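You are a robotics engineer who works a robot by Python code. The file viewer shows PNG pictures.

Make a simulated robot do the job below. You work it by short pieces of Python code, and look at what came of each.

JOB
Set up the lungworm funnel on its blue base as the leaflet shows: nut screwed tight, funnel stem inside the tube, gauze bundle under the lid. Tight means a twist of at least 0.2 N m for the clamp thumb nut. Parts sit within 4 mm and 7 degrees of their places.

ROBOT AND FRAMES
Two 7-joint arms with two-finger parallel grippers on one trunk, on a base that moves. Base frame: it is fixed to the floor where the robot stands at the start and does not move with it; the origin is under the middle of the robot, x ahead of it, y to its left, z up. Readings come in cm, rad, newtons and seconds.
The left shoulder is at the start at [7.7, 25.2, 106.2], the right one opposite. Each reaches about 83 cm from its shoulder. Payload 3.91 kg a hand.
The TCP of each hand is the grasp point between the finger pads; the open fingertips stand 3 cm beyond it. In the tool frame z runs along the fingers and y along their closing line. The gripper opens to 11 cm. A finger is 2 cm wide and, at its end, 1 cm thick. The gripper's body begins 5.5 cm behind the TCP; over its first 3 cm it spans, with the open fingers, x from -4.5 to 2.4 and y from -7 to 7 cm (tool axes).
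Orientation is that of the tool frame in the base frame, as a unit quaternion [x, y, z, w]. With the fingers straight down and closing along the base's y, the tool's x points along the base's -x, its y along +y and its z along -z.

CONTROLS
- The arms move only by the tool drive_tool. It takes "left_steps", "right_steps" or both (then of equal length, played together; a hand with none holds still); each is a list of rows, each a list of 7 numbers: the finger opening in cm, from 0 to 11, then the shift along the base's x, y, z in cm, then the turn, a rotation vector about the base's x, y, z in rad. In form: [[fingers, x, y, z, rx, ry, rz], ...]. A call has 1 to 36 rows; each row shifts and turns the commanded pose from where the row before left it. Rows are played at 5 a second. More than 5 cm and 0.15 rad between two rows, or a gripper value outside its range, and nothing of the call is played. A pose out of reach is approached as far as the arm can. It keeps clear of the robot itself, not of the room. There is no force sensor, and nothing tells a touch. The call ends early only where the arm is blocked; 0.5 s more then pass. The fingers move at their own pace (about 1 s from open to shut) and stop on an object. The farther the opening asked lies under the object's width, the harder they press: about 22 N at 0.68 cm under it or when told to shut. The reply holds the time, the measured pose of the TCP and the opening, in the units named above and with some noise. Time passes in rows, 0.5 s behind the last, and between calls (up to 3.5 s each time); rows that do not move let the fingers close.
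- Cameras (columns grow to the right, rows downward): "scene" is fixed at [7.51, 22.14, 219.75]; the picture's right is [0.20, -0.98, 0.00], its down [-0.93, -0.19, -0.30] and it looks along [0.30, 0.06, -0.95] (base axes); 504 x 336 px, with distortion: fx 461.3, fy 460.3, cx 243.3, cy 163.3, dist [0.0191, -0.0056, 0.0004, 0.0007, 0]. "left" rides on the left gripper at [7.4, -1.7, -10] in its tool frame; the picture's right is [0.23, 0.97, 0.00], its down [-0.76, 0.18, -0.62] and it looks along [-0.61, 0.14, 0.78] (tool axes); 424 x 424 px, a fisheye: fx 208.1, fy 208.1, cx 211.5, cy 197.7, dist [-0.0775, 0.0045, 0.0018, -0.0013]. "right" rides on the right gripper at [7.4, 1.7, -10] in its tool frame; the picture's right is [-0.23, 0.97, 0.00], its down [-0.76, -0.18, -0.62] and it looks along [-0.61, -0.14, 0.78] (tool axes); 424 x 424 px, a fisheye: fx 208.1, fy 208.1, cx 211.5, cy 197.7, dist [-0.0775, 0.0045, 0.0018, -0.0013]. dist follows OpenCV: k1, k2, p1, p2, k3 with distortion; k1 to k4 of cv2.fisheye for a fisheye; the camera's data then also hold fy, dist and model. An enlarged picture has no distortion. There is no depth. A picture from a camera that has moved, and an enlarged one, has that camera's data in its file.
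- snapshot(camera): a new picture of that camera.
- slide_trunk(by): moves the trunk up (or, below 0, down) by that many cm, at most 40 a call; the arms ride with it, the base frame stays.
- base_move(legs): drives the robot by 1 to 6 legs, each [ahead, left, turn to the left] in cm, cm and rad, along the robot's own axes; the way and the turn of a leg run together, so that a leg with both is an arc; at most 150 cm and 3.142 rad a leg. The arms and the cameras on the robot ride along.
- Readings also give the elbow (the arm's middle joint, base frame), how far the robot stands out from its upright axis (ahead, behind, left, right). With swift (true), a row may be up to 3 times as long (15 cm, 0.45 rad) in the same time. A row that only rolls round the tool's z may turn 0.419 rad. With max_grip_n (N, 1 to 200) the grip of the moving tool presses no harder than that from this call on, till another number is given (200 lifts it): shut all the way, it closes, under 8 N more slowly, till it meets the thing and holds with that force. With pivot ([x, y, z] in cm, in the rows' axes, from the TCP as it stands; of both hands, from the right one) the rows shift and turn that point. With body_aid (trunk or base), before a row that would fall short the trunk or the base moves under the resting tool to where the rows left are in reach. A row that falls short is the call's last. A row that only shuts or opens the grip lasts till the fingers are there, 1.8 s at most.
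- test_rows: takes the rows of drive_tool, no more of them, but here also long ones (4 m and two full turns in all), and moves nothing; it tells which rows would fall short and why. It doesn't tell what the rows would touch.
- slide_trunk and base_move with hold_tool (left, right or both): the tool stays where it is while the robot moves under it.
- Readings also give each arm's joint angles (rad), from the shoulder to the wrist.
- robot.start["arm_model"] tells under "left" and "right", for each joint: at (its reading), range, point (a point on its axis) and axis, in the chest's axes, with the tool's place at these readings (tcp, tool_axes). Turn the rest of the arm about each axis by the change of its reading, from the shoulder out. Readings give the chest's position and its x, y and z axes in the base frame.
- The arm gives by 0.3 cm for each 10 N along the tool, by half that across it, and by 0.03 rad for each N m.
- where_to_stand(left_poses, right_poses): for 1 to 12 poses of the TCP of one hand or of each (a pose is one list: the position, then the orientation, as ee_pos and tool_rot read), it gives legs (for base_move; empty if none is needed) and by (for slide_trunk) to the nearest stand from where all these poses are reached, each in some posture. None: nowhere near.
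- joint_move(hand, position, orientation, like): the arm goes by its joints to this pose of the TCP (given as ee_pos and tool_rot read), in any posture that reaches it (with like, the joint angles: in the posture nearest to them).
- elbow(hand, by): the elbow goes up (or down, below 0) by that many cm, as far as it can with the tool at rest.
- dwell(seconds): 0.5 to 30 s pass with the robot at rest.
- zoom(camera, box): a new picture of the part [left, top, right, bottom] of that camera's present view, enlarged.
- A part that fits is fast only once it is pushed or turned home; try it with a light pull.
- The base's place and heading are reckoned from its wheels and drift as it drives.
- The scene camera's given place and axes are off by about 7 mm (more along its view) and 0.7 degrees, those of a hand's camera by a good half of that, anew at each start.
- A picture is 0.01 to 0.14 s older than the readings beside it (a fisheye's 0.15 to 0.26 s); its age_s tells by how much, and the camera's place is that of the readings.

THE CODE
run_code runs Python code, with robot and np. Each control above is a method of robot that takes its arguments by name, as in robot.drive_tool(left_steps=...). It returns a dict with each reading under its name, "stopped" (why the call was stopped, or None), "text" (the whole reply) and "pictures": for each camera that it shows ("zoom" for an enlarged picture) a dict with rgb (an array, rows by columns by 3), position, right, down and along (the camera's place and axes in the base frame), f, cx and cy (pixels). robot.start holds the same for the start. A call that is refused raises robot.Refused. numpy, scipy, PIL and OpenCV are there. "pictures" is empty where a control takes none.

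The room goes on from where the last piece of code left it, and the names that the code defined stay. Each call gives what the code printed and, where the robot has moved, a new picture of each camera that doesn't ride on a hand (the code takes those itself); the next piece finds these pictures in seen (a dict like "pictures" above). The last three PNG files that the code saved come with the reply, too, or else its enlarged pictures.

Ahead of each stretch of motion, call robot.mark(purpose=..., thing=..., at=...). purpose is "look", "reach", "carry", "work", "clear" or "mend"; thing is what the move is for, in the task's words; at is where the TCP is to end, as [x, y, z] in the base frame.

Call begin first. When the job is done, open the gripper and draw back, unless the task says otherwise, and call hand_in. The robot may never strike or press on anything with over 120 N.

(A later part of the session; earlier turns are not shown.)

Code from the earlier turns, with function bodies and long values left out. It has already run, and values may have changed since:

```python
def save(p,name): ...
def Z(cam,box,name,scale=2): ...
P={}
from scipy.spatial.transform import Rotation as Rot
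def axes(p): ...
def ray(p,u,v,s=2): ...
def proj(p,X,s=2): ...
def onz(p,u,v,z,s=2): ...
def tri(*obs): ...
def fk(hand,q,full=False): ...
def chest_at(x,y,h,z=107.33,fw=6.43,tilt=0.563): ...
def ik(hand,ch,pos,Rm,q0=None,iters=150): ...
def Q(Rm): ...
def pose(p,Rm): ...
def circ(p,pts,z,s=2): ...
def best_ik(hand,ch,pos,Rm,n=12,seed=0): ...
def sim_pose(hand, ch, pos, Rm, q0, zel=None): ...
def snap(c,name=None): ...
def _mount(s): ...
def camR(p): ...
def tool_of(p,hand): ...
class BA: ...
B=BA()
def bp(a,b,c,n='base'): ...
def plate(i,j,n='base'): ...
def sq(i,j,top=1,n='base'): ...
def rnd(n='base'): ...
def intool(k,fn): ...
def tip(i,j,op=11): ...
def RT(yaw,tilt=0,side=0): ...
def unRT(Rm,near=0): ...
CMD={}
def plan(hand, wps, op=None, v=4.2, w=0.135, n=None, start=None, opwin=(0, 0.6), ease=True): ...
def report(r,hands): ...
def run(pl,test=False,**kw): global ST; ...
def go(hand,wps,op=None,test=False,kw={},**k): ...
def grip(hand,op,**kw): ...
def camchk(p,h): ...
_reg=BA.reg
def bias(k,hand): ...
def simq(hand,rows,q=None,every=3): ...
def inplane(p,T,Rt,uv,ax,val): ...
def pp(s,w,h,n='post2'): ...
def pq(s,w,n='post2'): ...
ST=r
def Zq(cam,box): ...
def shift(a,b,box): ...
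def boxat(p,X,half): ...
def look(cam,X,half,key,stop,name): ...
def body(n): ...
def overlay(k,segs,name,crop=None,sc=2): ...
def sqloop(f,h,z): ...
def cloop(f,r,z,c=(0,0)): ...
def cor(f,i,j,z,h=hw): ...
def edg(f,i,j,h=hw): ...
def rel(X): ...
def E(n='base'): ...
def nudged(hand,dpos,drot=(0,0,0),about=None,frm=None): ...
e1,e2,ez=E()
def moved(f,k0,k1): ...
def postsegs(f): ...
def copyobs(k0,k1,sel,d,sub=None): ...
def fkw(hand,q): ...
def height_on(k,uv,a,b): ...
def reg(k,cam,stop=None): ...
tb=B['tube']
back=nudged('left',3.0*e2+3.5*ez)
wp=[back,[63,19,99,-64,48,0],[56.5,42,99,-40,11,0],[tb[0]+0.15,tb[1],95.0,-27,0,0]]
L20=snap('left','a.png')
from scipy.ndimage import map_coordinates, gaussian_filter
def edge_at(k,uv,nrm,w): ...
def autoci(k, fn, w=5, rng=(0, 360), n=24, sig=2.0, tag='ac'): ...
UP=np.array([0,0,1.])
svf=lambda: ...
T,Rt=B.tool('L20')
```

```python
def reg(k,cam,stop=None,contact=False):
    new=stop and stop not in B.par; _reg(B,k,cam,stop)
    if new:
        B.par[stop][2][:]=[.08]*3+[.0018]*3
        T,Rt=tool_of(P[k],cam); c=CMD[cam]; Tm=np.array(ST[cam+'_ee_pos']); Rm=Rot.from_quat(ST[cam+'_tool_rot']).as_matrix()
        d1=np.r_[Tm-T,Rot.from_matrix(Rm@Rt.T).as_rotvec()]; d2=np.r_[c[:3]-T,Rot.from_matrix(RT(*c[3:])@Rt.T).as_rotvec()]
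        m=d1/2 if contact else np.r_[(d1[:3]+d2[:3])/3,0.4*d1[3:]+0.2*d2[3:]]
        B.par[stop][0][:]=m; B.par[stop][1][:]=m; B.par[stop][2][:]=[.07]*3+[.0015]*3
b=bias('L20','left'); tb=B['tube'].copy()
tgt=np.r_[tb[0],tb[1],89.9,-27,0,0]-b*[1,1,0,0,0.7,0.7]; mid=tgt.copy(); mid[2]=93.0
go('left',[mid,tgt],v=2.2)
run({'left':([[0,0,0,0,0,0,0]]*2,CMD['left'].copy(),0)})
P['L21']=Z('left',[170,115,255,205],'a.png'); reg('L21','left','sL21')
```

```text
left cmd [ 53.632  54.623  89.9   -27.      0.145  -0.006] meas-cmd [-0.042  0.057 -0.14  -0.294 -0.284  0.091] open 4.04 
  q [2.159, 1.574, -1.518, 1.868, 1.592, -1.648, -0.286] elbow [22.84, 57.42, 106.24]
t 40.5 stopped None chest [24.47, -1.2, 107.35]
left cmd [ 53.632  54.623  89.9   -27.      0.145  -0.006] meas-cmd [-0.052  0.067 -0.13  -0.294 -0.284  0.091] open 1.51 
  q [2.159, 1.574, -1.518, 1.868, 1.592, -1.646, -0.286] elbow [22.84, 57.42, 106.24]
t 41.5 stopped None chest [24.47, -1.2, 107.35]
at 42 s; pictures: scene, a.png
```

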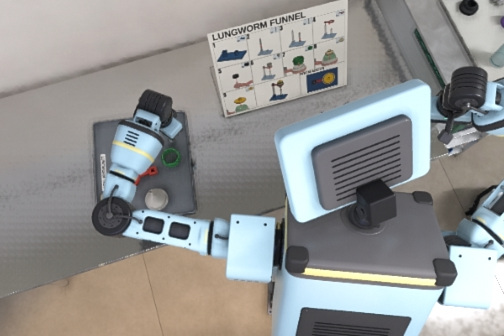

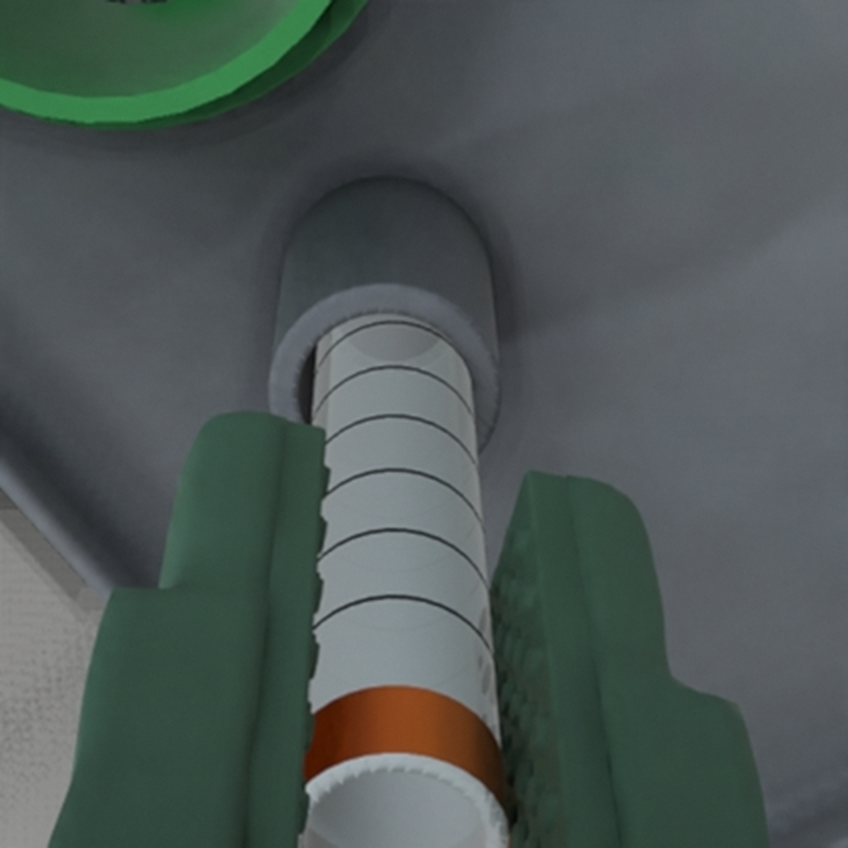

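```python
def pad(p,n,front=0):
    rows=p[0]; z=lambda o:[[o,0,0,0,0,0,0]]
    rows=z(rows[0][0])*front+rows; return (rows+z(p[2])*(n-len(rows)),p[1],p[2])
def cat(*ps): return (sum([p[0] for p in ps],[]),ps[-1][1],ps[-1][2])
T,Rt=B.tool('L21'); print(T,CMD['left'])
rs=rnd()(); c=CMD['left']
wpL=[[c[0],c[1],94.6,-27,0,0],[55.5,36,97,-27,0,0],[60.5,6,97,-27,0,0],[65.5,-2.8,96.3,-27,0,0],[rs[0],rs[1],rs[2]+9.7+0.7,-27,0,0]]
pl=plan('left',wpL,v=3.8); pr=plan('right',[[60.2,-17.4,104,62,35,0]])
n=len(pl[0]); run({'left':pl,'right':pad(pr,n)},test=True)
simq('left',pl[0],every=2); simq('right',pr[0],every=4);
```

```text
[53.625 54.699 89.783] [ 53.632  54.623  89.9   -27.      0.145  -0.006]
[20, 20] every row is in reach
0 [54. 55. 92.] [ 2.191  1.568 -1.486  1.859  1.612 -1.705 -0.281] el [ 23.  57. 107.] wr [ 54.  55. 111.] 0.0
2 [54. 50. 96.] [ 2.254  1.512 -1.424  1.935  1.675 -1.817 -0.138] el [ 25.  57. 107.] wr [ 54.  50. 115.] 0.0
4 [55. 43. 97.] [ 2.269  1.406 -1.411  2.077  1.736 -1.815  0.119] el [ 28.  57. 108.] wr [ 55.  43. 116.] 0.0
6 [56. 35. 97.] [ 2.278  1.246 -1.408  2.166  1.78  -1.791  0.372] el [ 34.  56. 109.] wr [ 56.  35. 116.] 0.0
8 [56. 28. 97.] [ 2.285  1.042 -1.415  2.196  1.804 -1.756  0.607] el [ 40.  53. 110.] wr [ 56.  28. 116.] 0.0
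10 [57. 20. 97.] [ 2.294  0.812 -1.429  2.162  1.809 -1.721  0.802] el [ 46.  49. 111.] wr [ 57.  20. 116.] 0.0
12 [59. 13. 97.] [ 2.303  0.575 -1.447  2.06   1.799 -1.692  0.933] el [ 51.  43. 112.] wr [ 59.  13. 116.] 0.0
14 [61.  6. 97.] [ 2.31   0.344 -1.466  1.888  1.78  -1.673  0.989] el [ 54.  36. 112.] wr [ 61.   6. 116.] 0.0
16 [64. -1. 97.] [ 2.307  0.125 -1.489  1.632  1.75  -1.662  0.948] el [ 56.  29. 112.] wr [ 64.  -1. 116.] 0.0
18 [69. -4. 95.] [ 2.282 -0.006 -1.522  1.329  1.704 -1.652  0.769] el [ 57.  24. 111.] wr [ 69.  -4. 114.] 0.0
19 [71. -4. 95.] [ 2.274 -0.028 -1.53   1.258  1.693 -1.648  0.719] el [ 57.  24. 111.] wr [ 71.  -4. 114.] 0.0
0 [ 60. -15. 113.] [ 2.536  0.704 -1.219  1.955 -1.056  1.977 -1.793] el [ 55. -43. 118.] wr [ 59. -15. 132.] 0.0
4 [ 60. -16. 108.] [ 2.382  0.879 -1.107  2.224 -1.281  1.78  -2.23 ] el [ 53. -48. 113.] wr [ 55. -20. 127.] 0.0
8 [ 60. -17. 104.] [ 2.117  1.145 -0.994  2.374 -1.357  1.409 -2.788] el [ 48. -54. 108.] wr [ 55. -26. 120.] 0.0
9 [ 60. -17. 104.] [ 2.083  1.175 -0.986  2.378 -1.348  1.361 -2.862] el [ 47. -54. 107.] wr [ 55. -27. 120.] 0.0
at 42 s; pictures: scene
```

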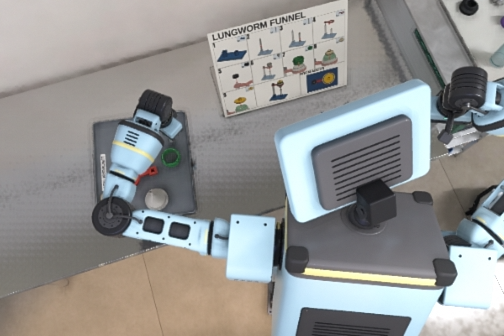

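```python
wpL[0][2]=96.3; wpL[1][2]=97.5
pl=plan('left',wpL,v=3.6); n=len(pl[0]); print(np.array(pl[0])[:4,1:4])
robot.mark(purpose='carry',thing='tube',at=[float(rs[0]),float(rs[1]),91.0])
run({'left':pl,'right':pad(pr,n)})
R22=snap('right','c.png')
look('left',rs+[0,0,0.5],24,'L22','sL22','a.png'); look('right',rs+[0,0,1],24,'R22','sR22','b.png')
camchk(P['L22'],'left');camchk(P['R22'],'right')
```

```text
[[ 0.     0.     1.914]
 [ 0.     0.     3.132]
 [ 0.18  -1.99   1.905]
 [ 0.321 -3.453  0.293]]
left cmd [ 70.757  -3.765  94.773 -27.      0.      0.   ] meas-cmd [-0.077 -0.085 -0.053 -0.294 -0.138  0.084] open 1.51 
  q [2.285, -0.037, -1.534, 1.248, 1.703, -1.649, 0.712] elbow [56.7, 23.21, 110.86]
right cmd [ 60.2 -17.4 104.   62.   35.    0. ] meas-cmd [-0.05  -0.15   0.04   0.14  -0.12  -0.088] open 11.0 
  q [2.192, 1.197, -1.093, 2.377, -1.321, 1.326, -2.873] elbow [46.09, -54.33, 108.11]
t 46.4 stopped None chest [24.51, -1.17, 107.16]
cam-derived - cmd [ 0.021 -0.123 -0.059 -0.252 -0.22   0.073]
cam-derived - cmd [-0.059 -0.05   0.029  0.113 -0.102 -0.211]
at 46 s; pictures: scene, c.png, a.png, b.png
```

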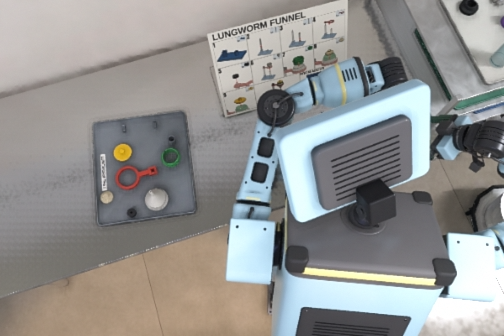

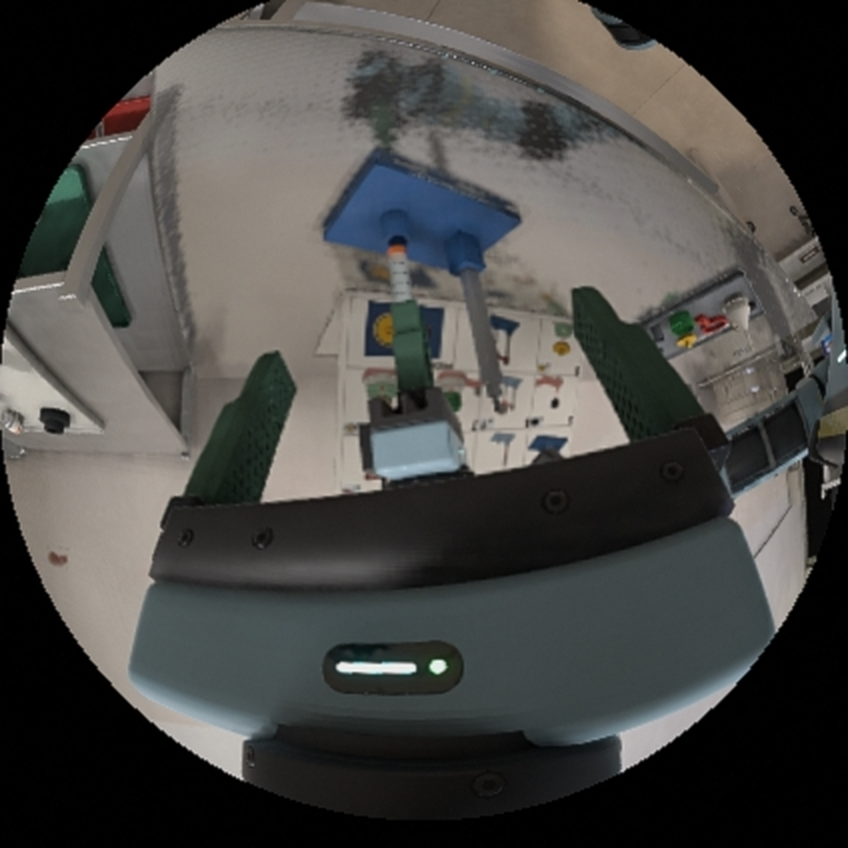

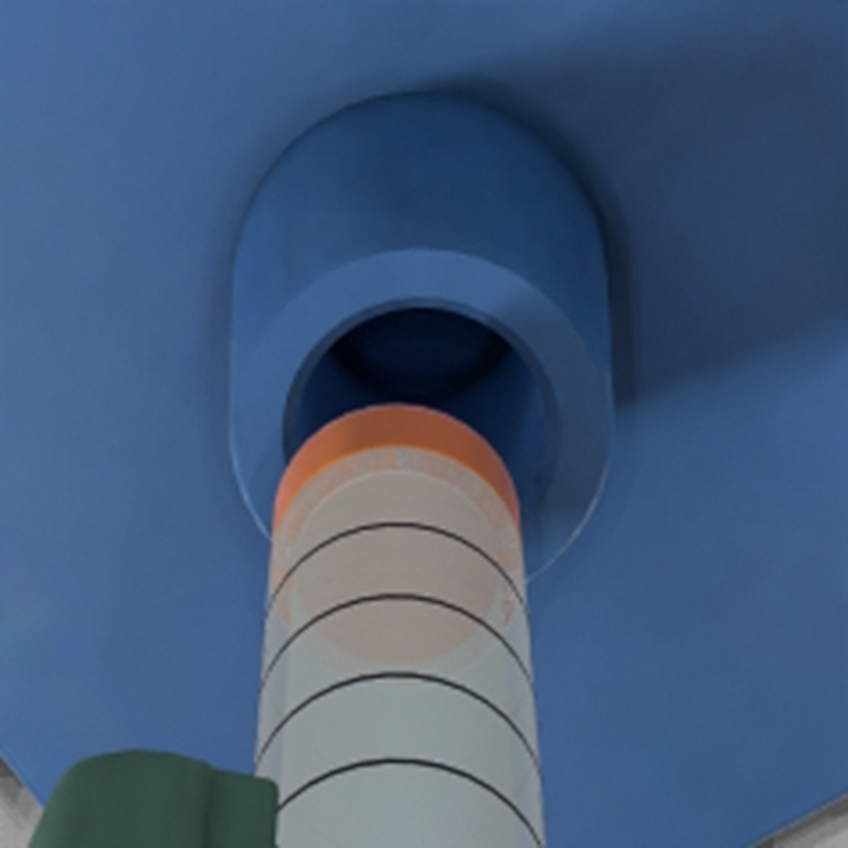

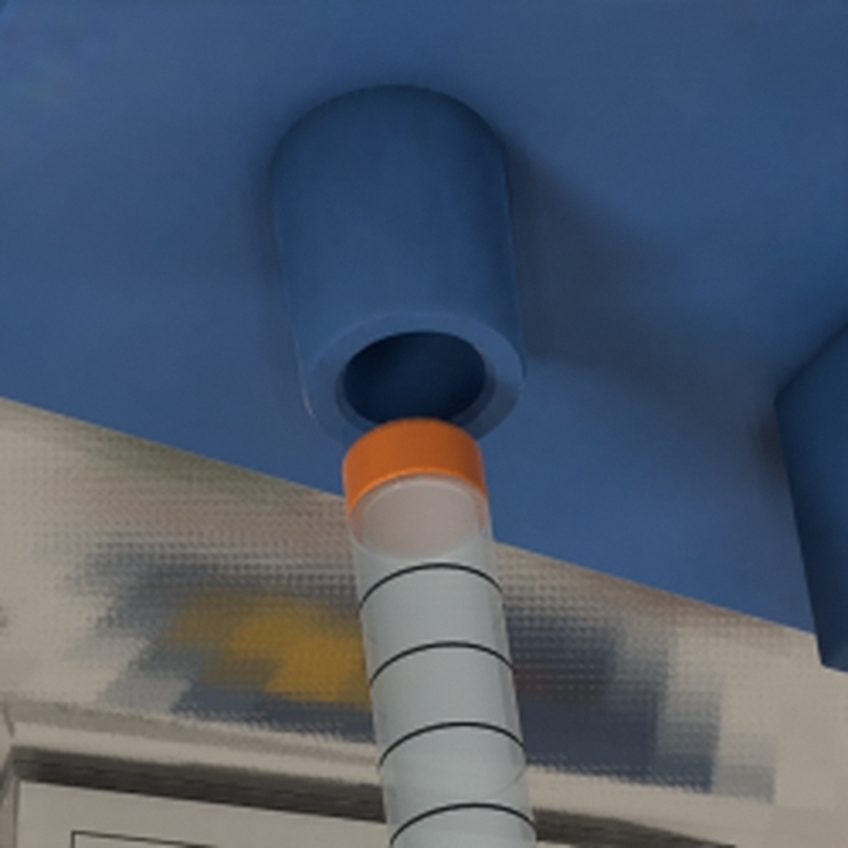

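```python
B.add('base2',B['base'],[.1,.1,.02,.005]); B.add('rr',[1.3],.05)
skt=lambda:(bp(0,B['bdim'][6],B['bdim'][4],'base2'),UP,B['rr']); skb=lambda:(bp(0,B['bdim'][6],0,'base2'),UP,B['rr'])
B.ci('L22',skt,[(229,425),(425,248),(612,425),(265,532),(565,550),(290,295),(560,305)],2,'skt');B.ci('L22',skb,[(420,91),(290,150),(555,148)],3,'skb')
B.ci('R22',skt,[(303,385),(412,310),(524,378),(325,432),(505,420)],2,'skt');B.ci('R22',skb,[(390,85),(300,120),(475,112)],3,'skb')
T,Rt=B.tool('L22'); B.add('tA',list(T-[0,0,9.65])+[0,0,0],[.5,.5,.5,.02,.02,1e-6]); tA=body('tA')
def bcirc(f,z,r): return lambda:(f(0,0,z),f(0,0,1)-f(0,0,0),r)
B.ci('L22',bcirc(tA,0,0.8),[(398,403),(310,441),(487,441),(280,490),(515,490)],2,'tb');B.ci('R22',bcirc(tA,0,0.8),[(413,417),(360,436),(465,433)],2,'tb')
def sil(f,r): return lambda:(f(0,0,0),f(0,0,5),r)
def addsil(k,f,r,pts,sig=2,tag='sil'):
    # the side is found from the present fit
    for uv in pts:
        best=min((1,-1),key=lambda s:abs(B.res1((k,'l',sil(f,s*r),np.array([uv],float),1,''),{k:B.cam(k)})[0]))
        B.li(k,sil(f,best*r),[uv],sig,tag)
addsil('L22',tA,0.8,[(272,540),(255,760),(523,540),(545,830)]);addsil('R22',tA,0.8,[(345,490),(388,830),(486,480),(535,830)])
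P['R22w']=Z('right',[155,65,270,150],'c.png'); reg('R22w','right','sR22')
FREE=['base2','rr','tA','sL22','sR22']
B.solve(FREE); B.show(*FREE)
def rel(X,n='base2'):
    d=np.array(X)-bp(0,0,0,n); h=B[n][3]; return np.array([d[0]*np.cos(h)+d[1]*np.sin(h),-d[0]*np.sin(h)+d[1]*np.cos(h),d[2]])
print(B.sd(lambda:tA(0,0,0)-skt()[0]),tA(0,0,10)-tA(0,0,0))
bf=lambda a,b,c:bp(a,b,c,'base2')
def tubesegs(f): return [(cloop(bf,1.3,B['bdim'][4],(0,B['bdim'][6])),'yellow'),(cloop(bf,0.85,B['bdim'][4],(0,B['bdim'][6])),'yellow'),(cloop(f,0.8,0),'red'),(cloop(f,0.8,4),'red')]
overlay('L22',tubesegs(tA),'a.png',(180,200,680,848),3);overlay('R22',tubesegs(tA),'b.png',(250,260,600,848),4)
```

```text
big L22 skt [-0.6  5.5 -0.2  2.9  0.7  1.6  2.6]
  big L22 skb [-16.1 -11.  -16.4]
  big R22 skt [-0.9  6.7  1.8 -1.9 -2.1]
rms 1.82 34
base2 [68.4165  3.7863 81.4332  0.3055] +- [0.057 0.051 0.02  0.005]
rr [1.2862] +- [0.006]
tA [70.9135 -4.0267 85.5618 -0.0026 -0.0009  0.    ] +- [0.052 0.05  0.031 0.003 0.005 0.   ]
sL22 [-0.1004  0.0319  0.0183 -0.0014 -0.0025  0.0006] +- [0.051 0.051 0.059 0.001 0.001 0.001]
sR22 [ 0.0498  0.0511 -0.0077  0.0018  0.0005  0.0009] +- [0.054 0.056 0.054 0.001 0.001 0.001]
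(array([ 0.089, -0.178,  1.189]), array([0.014, 0.009, 0.025])) [-0.009  0.026 10.   ]
at 46 s; pictures: c.png, a.png, b.png
```

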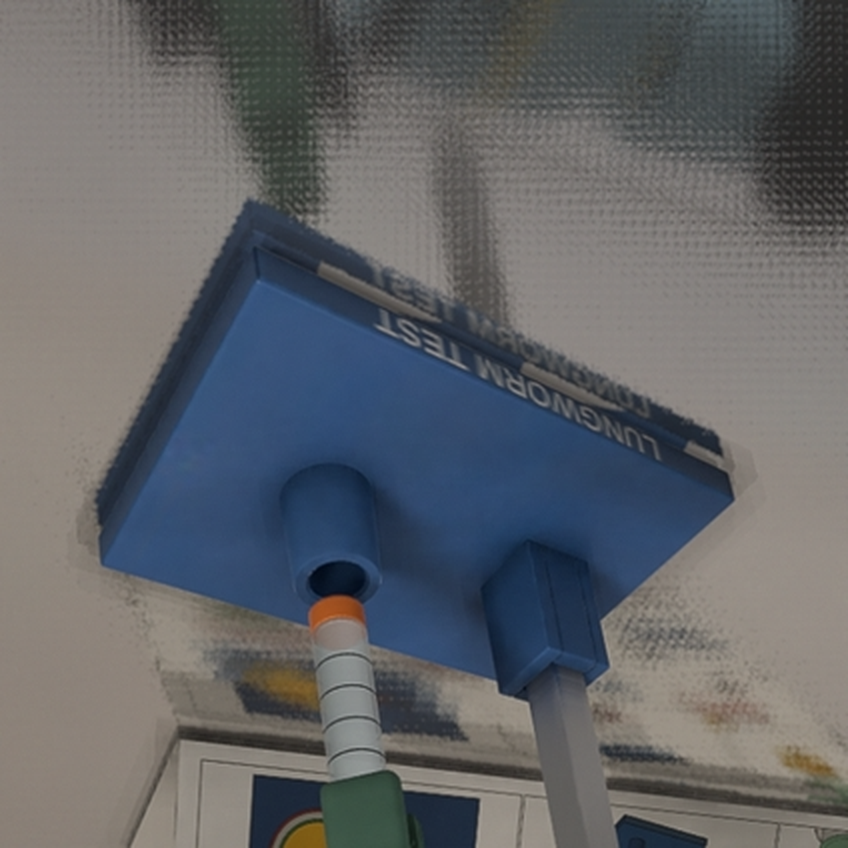

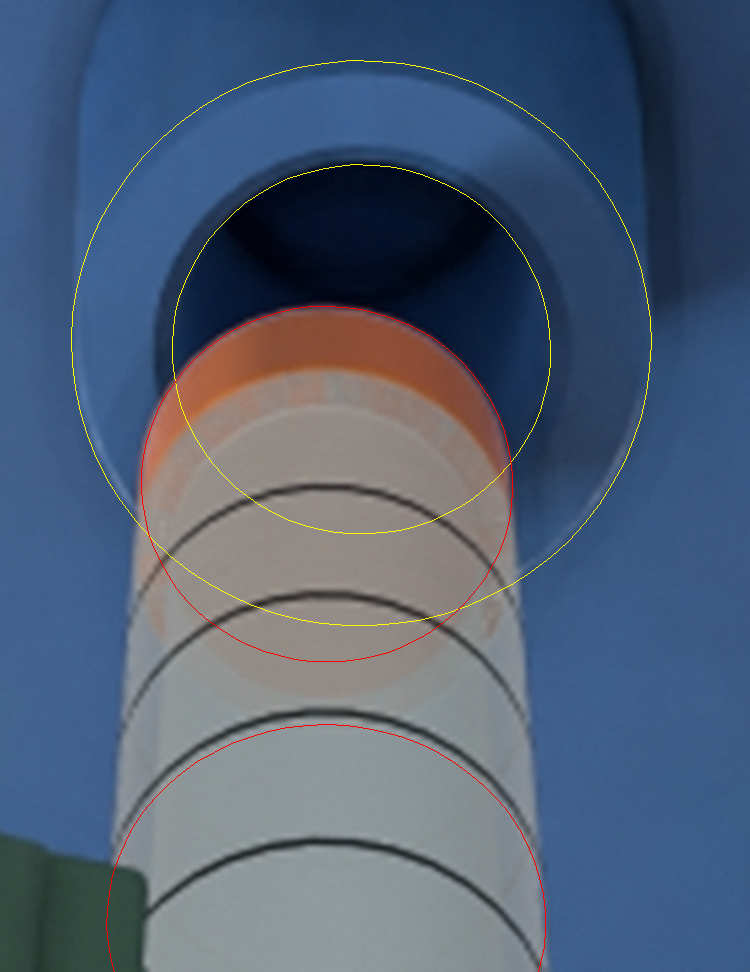

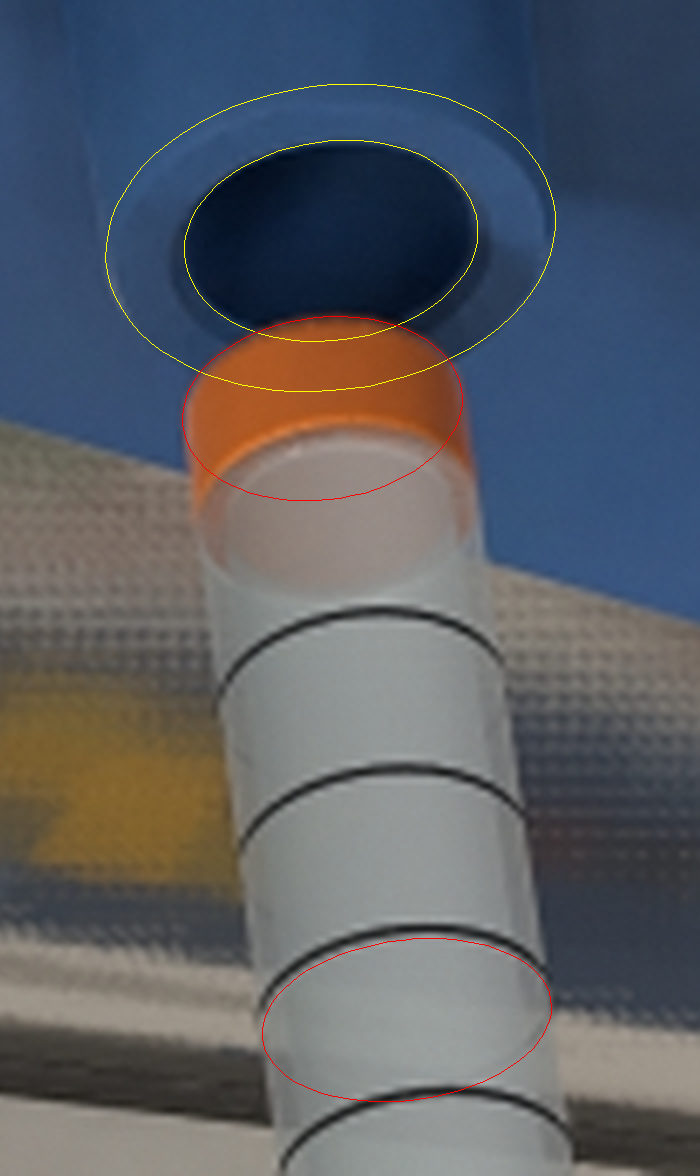

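```python
B.obs=[(o[:4]+(o[4]*4,o[5]) if o[5]=='rnd' else o) for o in B.obs]
for (i,j),uv in {(-1,-1):(260,278),(1,-1):(102,565),(-1,1):(734,497)}.items(): B.pt('R22w',plate(i,j,'base2'),uv,2,tag='pl')
for f,uv in ((sq(-1,-1,0,'base2'),(531,540)),(sq(-1,-1,1,'base2'),(553,648)),(sq(1,-1,1,'base2'),(500,691)),(sq(-1,1,1,'base2'),(609,665))): B.pt('R22w',f,uv,2,tag='sq')
B.solve(); B.show('left','right','base','base2','bdim','rr','tA','sL22','sR22')
print(B.sd(lambda:tA(0,0,0)-skt()[0]),tA(0,0,10)-tA(0,0,0))
overlay('L22',tubesegs(tA),'a.png',(180,200,680,848),3);overlay('R22',tubesegs(tA),'b.png',(250,260,600,848),4)
```

```text
big Sb2 plate-11 [ 0.8 -4.3]
  big L4b pl [3.6 5.2]
  big R10 e [-0.9 -6.7]
  big L1t sv [-0.2 -5.5 -1.9 -0.6]
  big L22 skb [ -9.   -6.6 -12.1]
rms 0.79 472
left [ 0.1021 -0.0922 -0.51    0.0021 -0.0008  0.0068] +- [0.032 0.043 0.05  0.001 0.001 0.001]
right [-0.0962 -0.0613 -0.2161 -0.     -0.0013  0.0054] +- [0.051 0.061 0.076 0.002 0.002 0.002]
base [68.3719  3.8748 81.431   0.3049] +- [0.036 0.045 0.049 0.001]
base2 [68.3903  3.8196 81.4275  0.305 ] +- [0.056 0.058 0.02  0.003]
bdim [  5.4272   3.9793 -12.9166   4.1451   3.105    1.2929  -8.0312] +- [0.013 0.018 0.027 0.016 0.026 0.004 0.03 ]
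rr [1.2737] +- [0.006]
tA [70.9073 -4.0208 85.6547 -0.0031 -0.0025  0.    ] +- [0.055 0.055 0.035 0.003 0.005 0.   ]
sL22 [-0.0793  0.0264  0.0177 -0.0015 -0.0029  0.0006] +- [0.053 0.053 0.06  0.001 0.001 0.001]
sR22 [0.0417 0.0402 0.061  0.0018 0.0011 0.0009] +- [0.056 0.058 0.055 0.001 0.001 0.001]
(array([ 0.105, -0.18 ,  1.122]), array([0.014, 0.009, 0.026])) [-0.025  0.031 10.   ]
at 46 s; pictures: a.png, b.png
```

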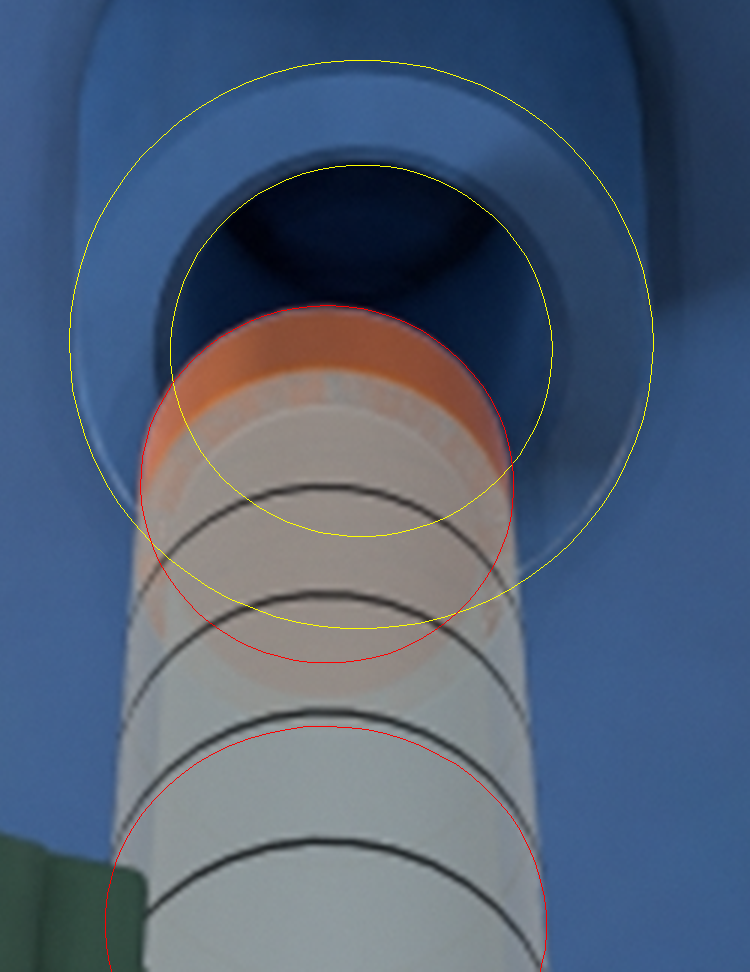

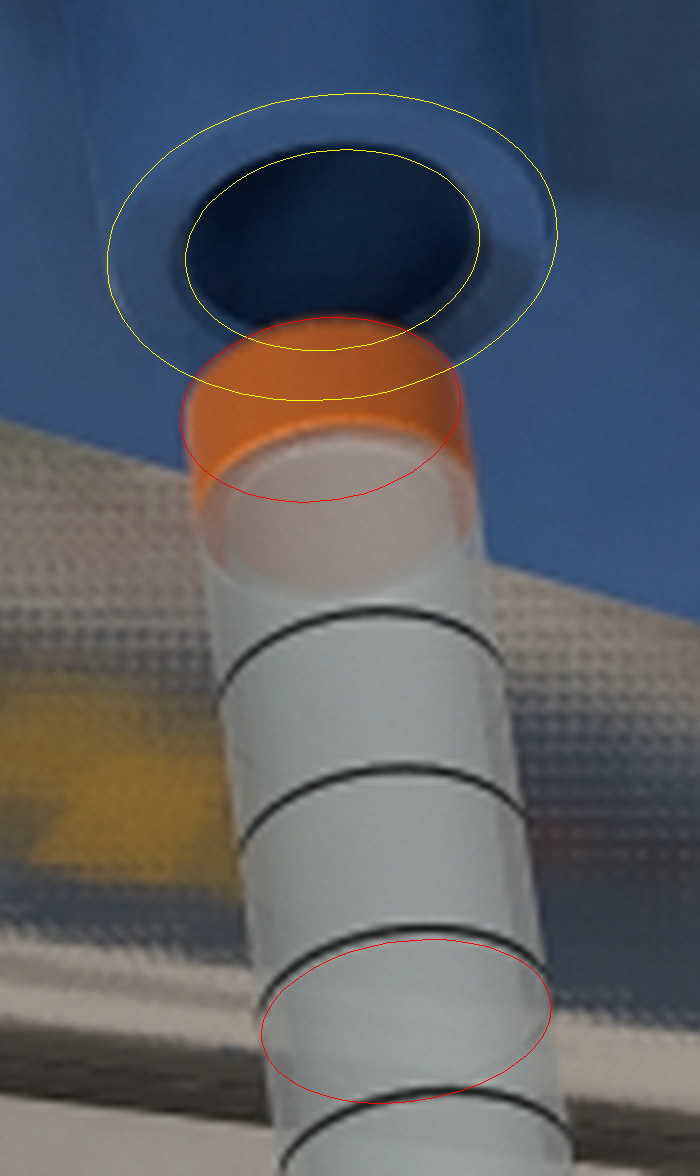

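```python
t=nudged('left',[-0.11,0.2,-0.95])
go('left',[t],n=2)
P['L23']=Z('left',P['L22']['box'],'a.png'); P['R23']=Z('right',P['R22']['box'],'b.png'); reg('L23','left','sL23'); reg('R23','right','sR23')
```

```text
left cmd [ 70.647  -3.565  93.823 -27.     -0.      0.   ] meas-cmd [-0.037 -0.005 -0.023 -0.294 -0.138  0.084] open 1.51 
  q [2.269, -0.023, -1.541, 1.272, 1.691, -1.639, 0.721] elbow [56.45, 23.8, 110.51]
t 47.1 stopped None chest [24.51, -1.15, 107.16]
at 47 s; pictures: scene, a.png, b.png
```

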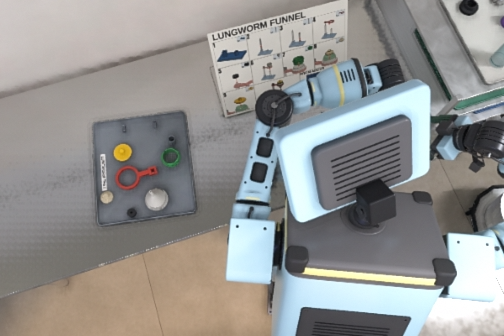

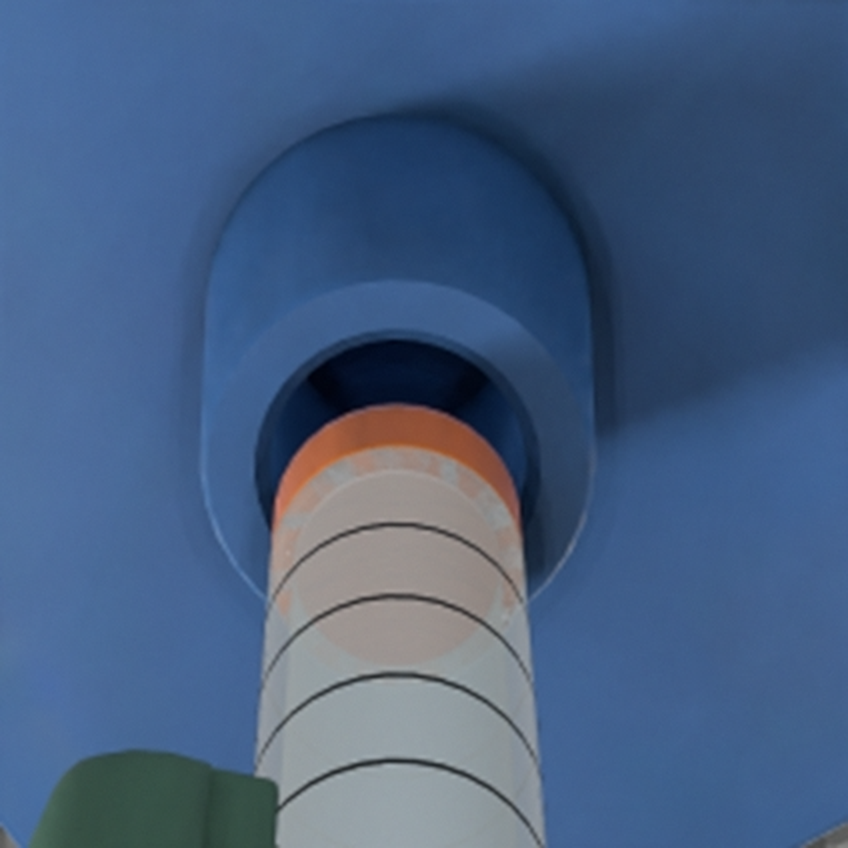

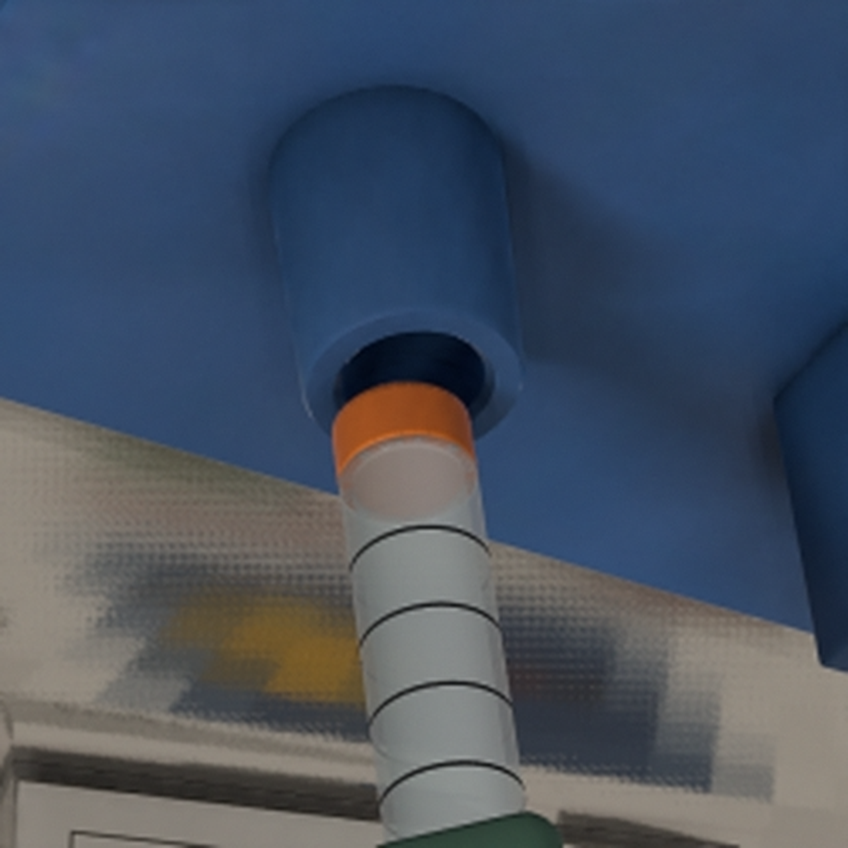

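```python
tB=moved(tA,'L22','L23')
B.ci('L23',skt,[(200,460),(397,280),(596,460),(262,595),(535,595),(258,338),(540,338)],2,'skt')
copyobs('R22','R23',lambda o:o[5]=='skt',shift(P['R22'],P['R23'],(250,70,540,330))[0])
B.ci('R23',bcirc(tB,0,0.8),[(402,381),(349,400),(454,397)],2,'tb')
addsil('R23',tB,0.8,[(334,455),(381,820),(474,445),(524,795)])
B.obs=[o for o in B.obs if o[5]!='skb']
B.solve(['base2','rr','tA','sL22','sR22','sL23','sR23']); 
for f in (tA,tB): print(B.sd(lambda:f(0,0,0)-skt()[0]))
overlay('L23',tubesegs(tB),'a.png',(180,200,680,848),3);overlay('R23',tubesegs(tB),'b.png',(250,260,600,848),4)
```

```text
rms 1.02 61
(array([ 0.103, -0.18 ,  1.132]), array([0.013, 0.009, 0.024]))
(array([ 0.179, -0.048,  0.453]), array([0.013, 0.009, 0.025]))
at 47 s; pictures: a.png, b.png
```

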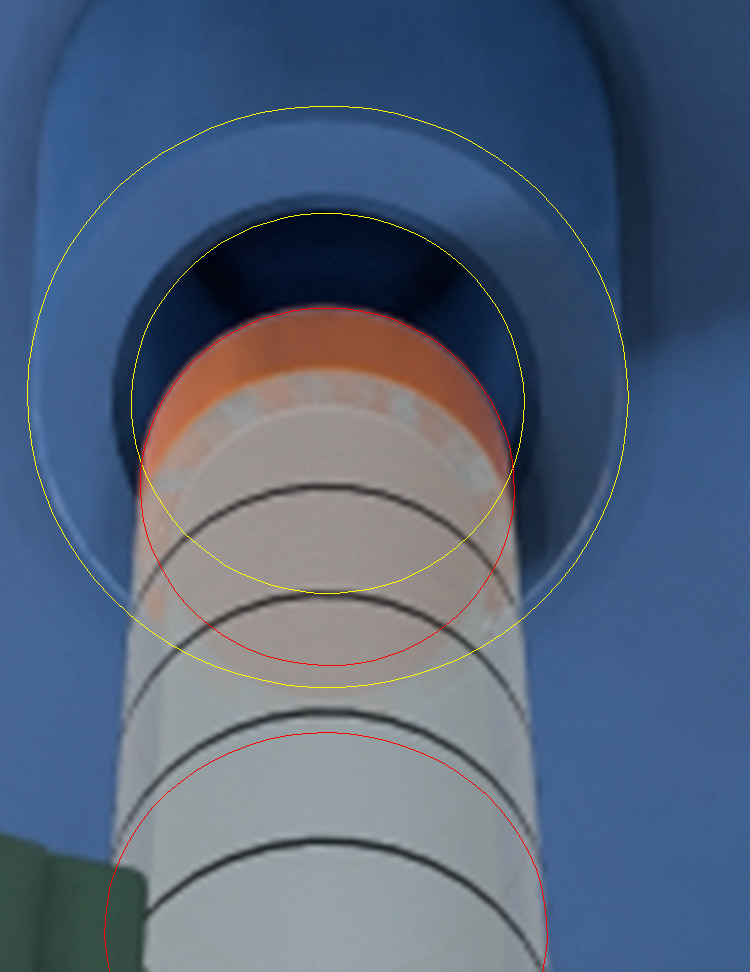

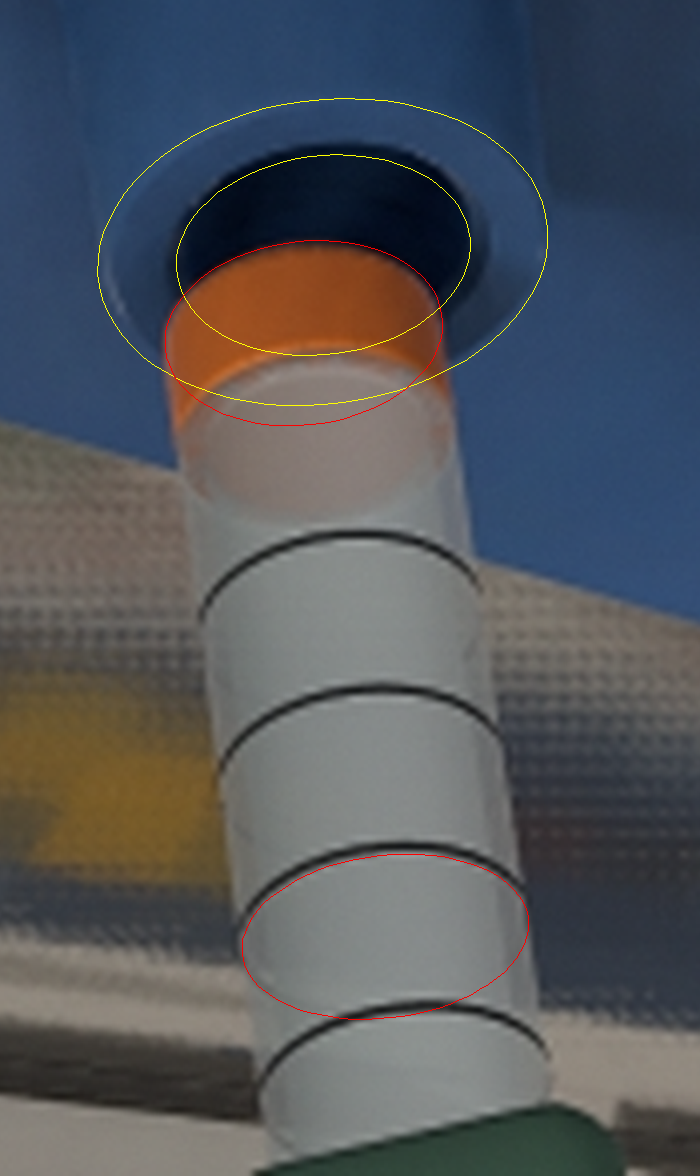

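```python
print(shift(P['R22'],P['R23'],(250,70,540,330)),shift(P['R22'],P['R23'],(740,330,848,680)))
t=nudged('left',[-0.2,0.06,-0.38])
go('left',[t],n=2)
P['L24']=Z('left',P['L22']['box'],'a.png'); P['R24']=Z('right',P['R22']['box'],'b.png'); reg('L24','left','sL24'); reg('R24','right','sR24')
```

```text
(array([-1.139, -0.167], dtype=float32), 0.992) (array([-1.183, -0.284], dtype=float32), 0.999)
left cmd [ 70.447  -3.505  93.443 -27.     -0.      0.   ] meas-cmd [ 0.003 -0.125  0.047 -0.183  0.111  0.027] open 1.51 
  q [2.265, -0.014, -1.543, 1.293, 1.684, -1.628, 0.733] elbow [56.87, 24.05, 110.17]
t 47.8 stopped None chest [24.51, -1.17, 107.16]
at 48 s; pictures: scene, a.png, b.png
```

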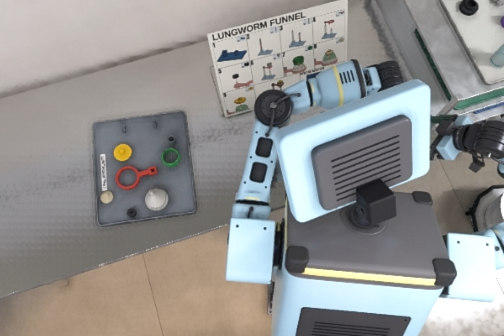

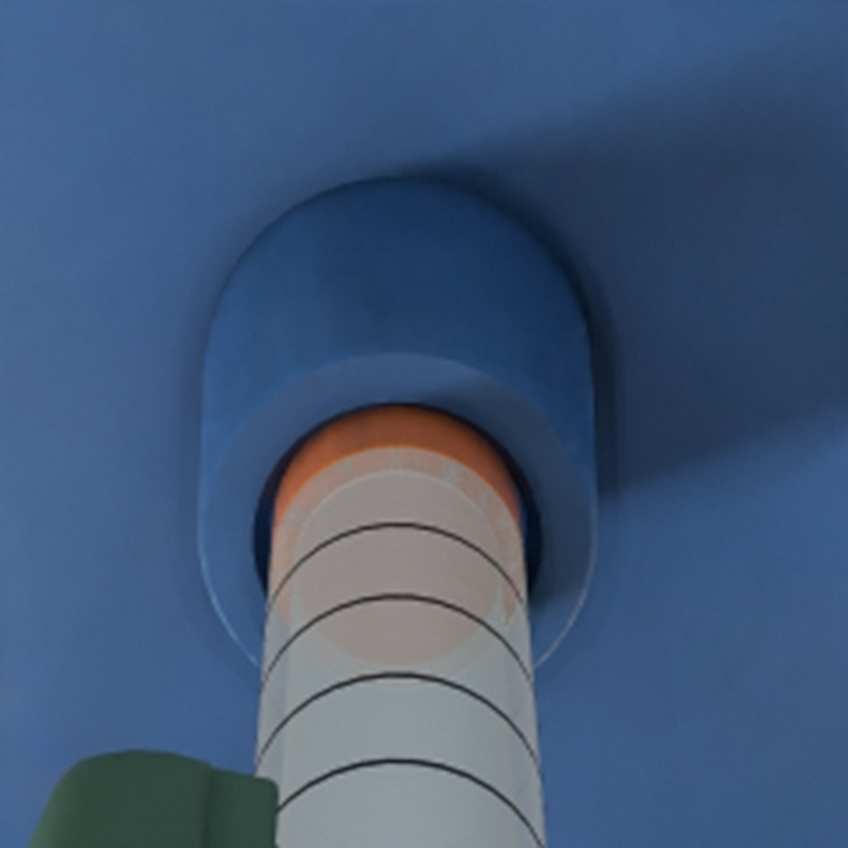

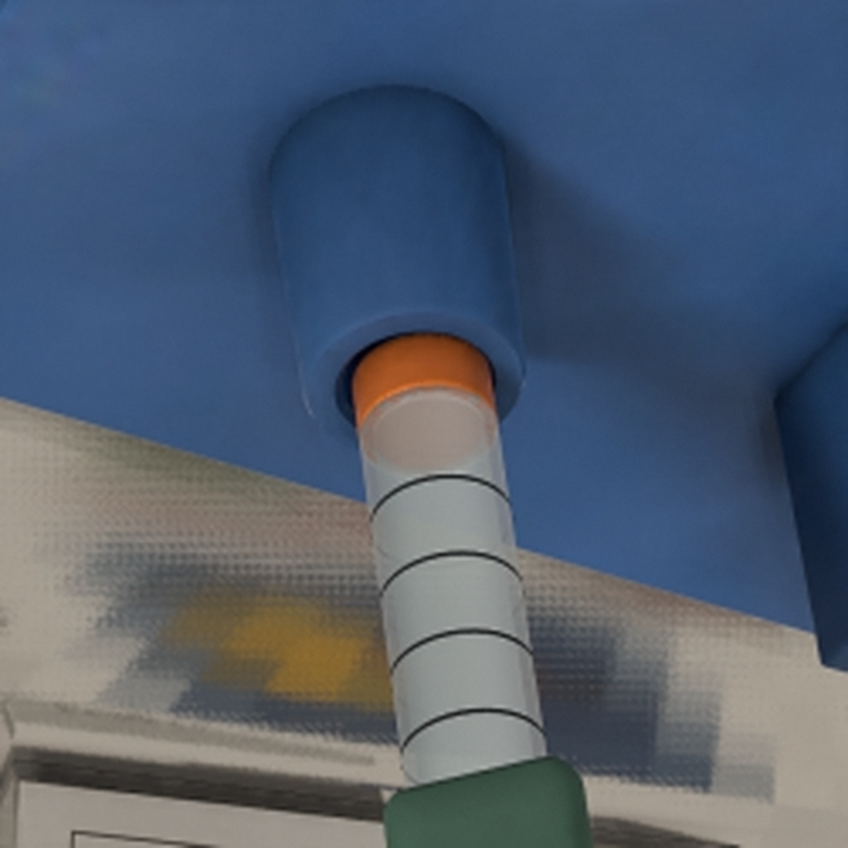

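```python
robot.mark(purpose='work',thing='tube',at=[70.5,-3.5,90.3])
t=nudged('left',[0.07,-0.02,-0.7])
go('left',[t],n=3)
P['L25']=Z('left',P['L22']['box'],'a.png'); P['R25']=Z('right',P['R22']['box'],'b.png')
```

```text
left cmd [ 70.517  -3.525  92.743 -27.     -0.      0.   ] meas-cmd [-0.027 -0.075 -0.153 -0.294 -0.138  0.084] open 1.51 
  q [2.274, -0.017, -1.573, 1.29, 1.703, -1.607, 0.73] elbow [56.87, 24.05, 110.17]
t 48.7 stopped None chest [24.44, -1.1, 106.75]
at 49 s; pictures: scene, a.png, b.png
```

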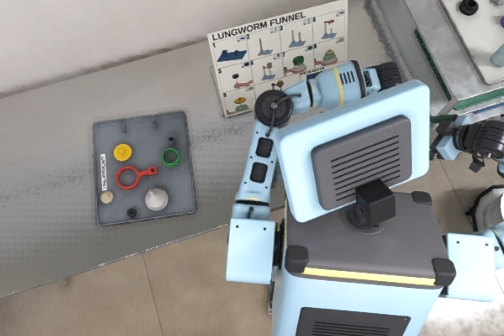

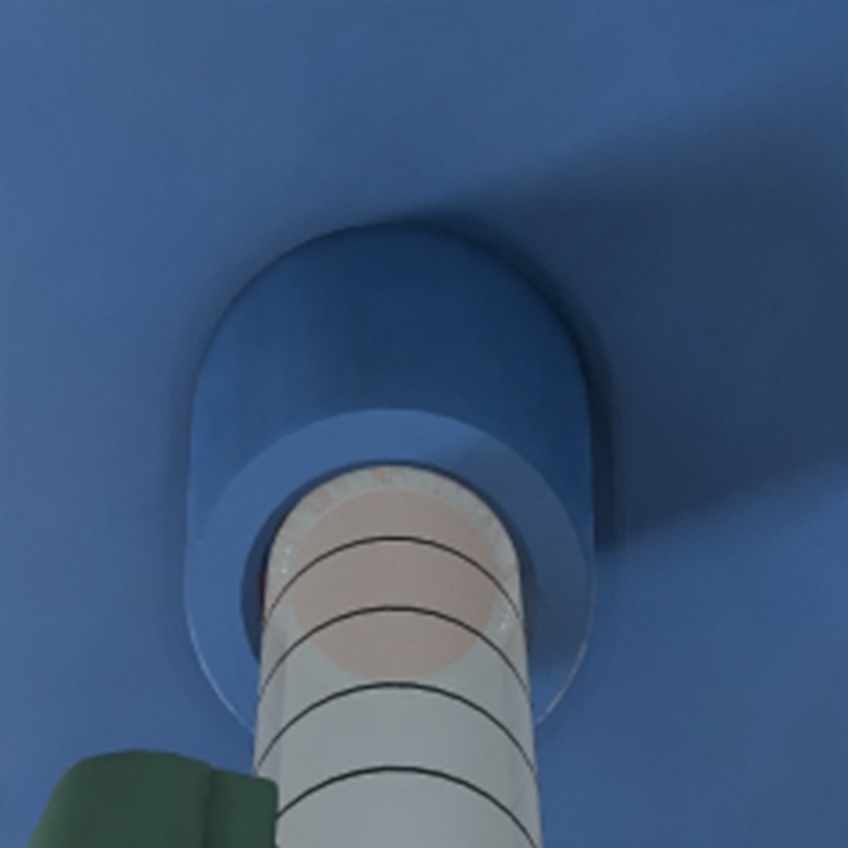

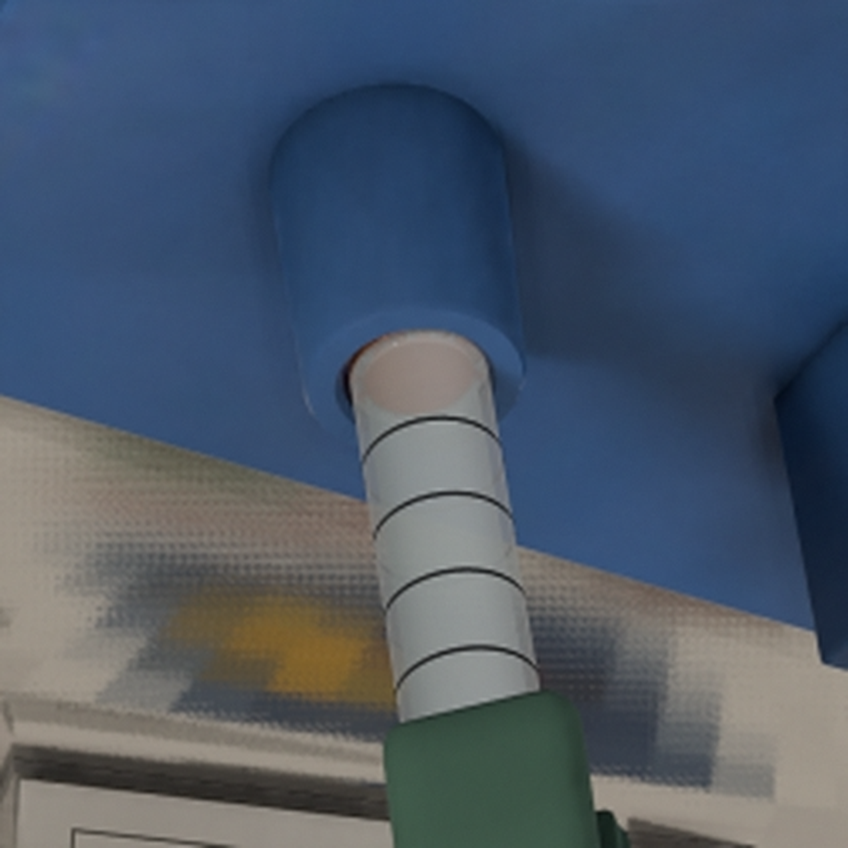

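```python
t=nudged('left',[0.12,-0.06,-2.55])
go('left',[t],n=6)
P['L26']=Z('left',[165,115,255,205],'a.png'); P['R26']=Z('right',[170,100,230,175],'b.png'); camchk(P['L26'],'left'); reg('L26','left','sL26',True); reg('R26','right','sR23')
```

```text
left cmd [ 70.637  -3.585  90.193 -27.     -0.      0.   ] meas-cmd [-0.097 -0.065  0.517 -0.295 -0.223 -0.054] open 1.51 
  q [2.239, -0.017, -1.587, 1.29, 1.677, -1.585, 0.726] elbow [56.95, 23.95, 109.27]
t 50.1 stopped None chest [24.3, -1.22, 106.83]
cam-derived - cmd [-0.127  0.126  0.566 -0.352 -0.298 -0.085]
at 50 s; pictures: scene, a.png, b.png
```

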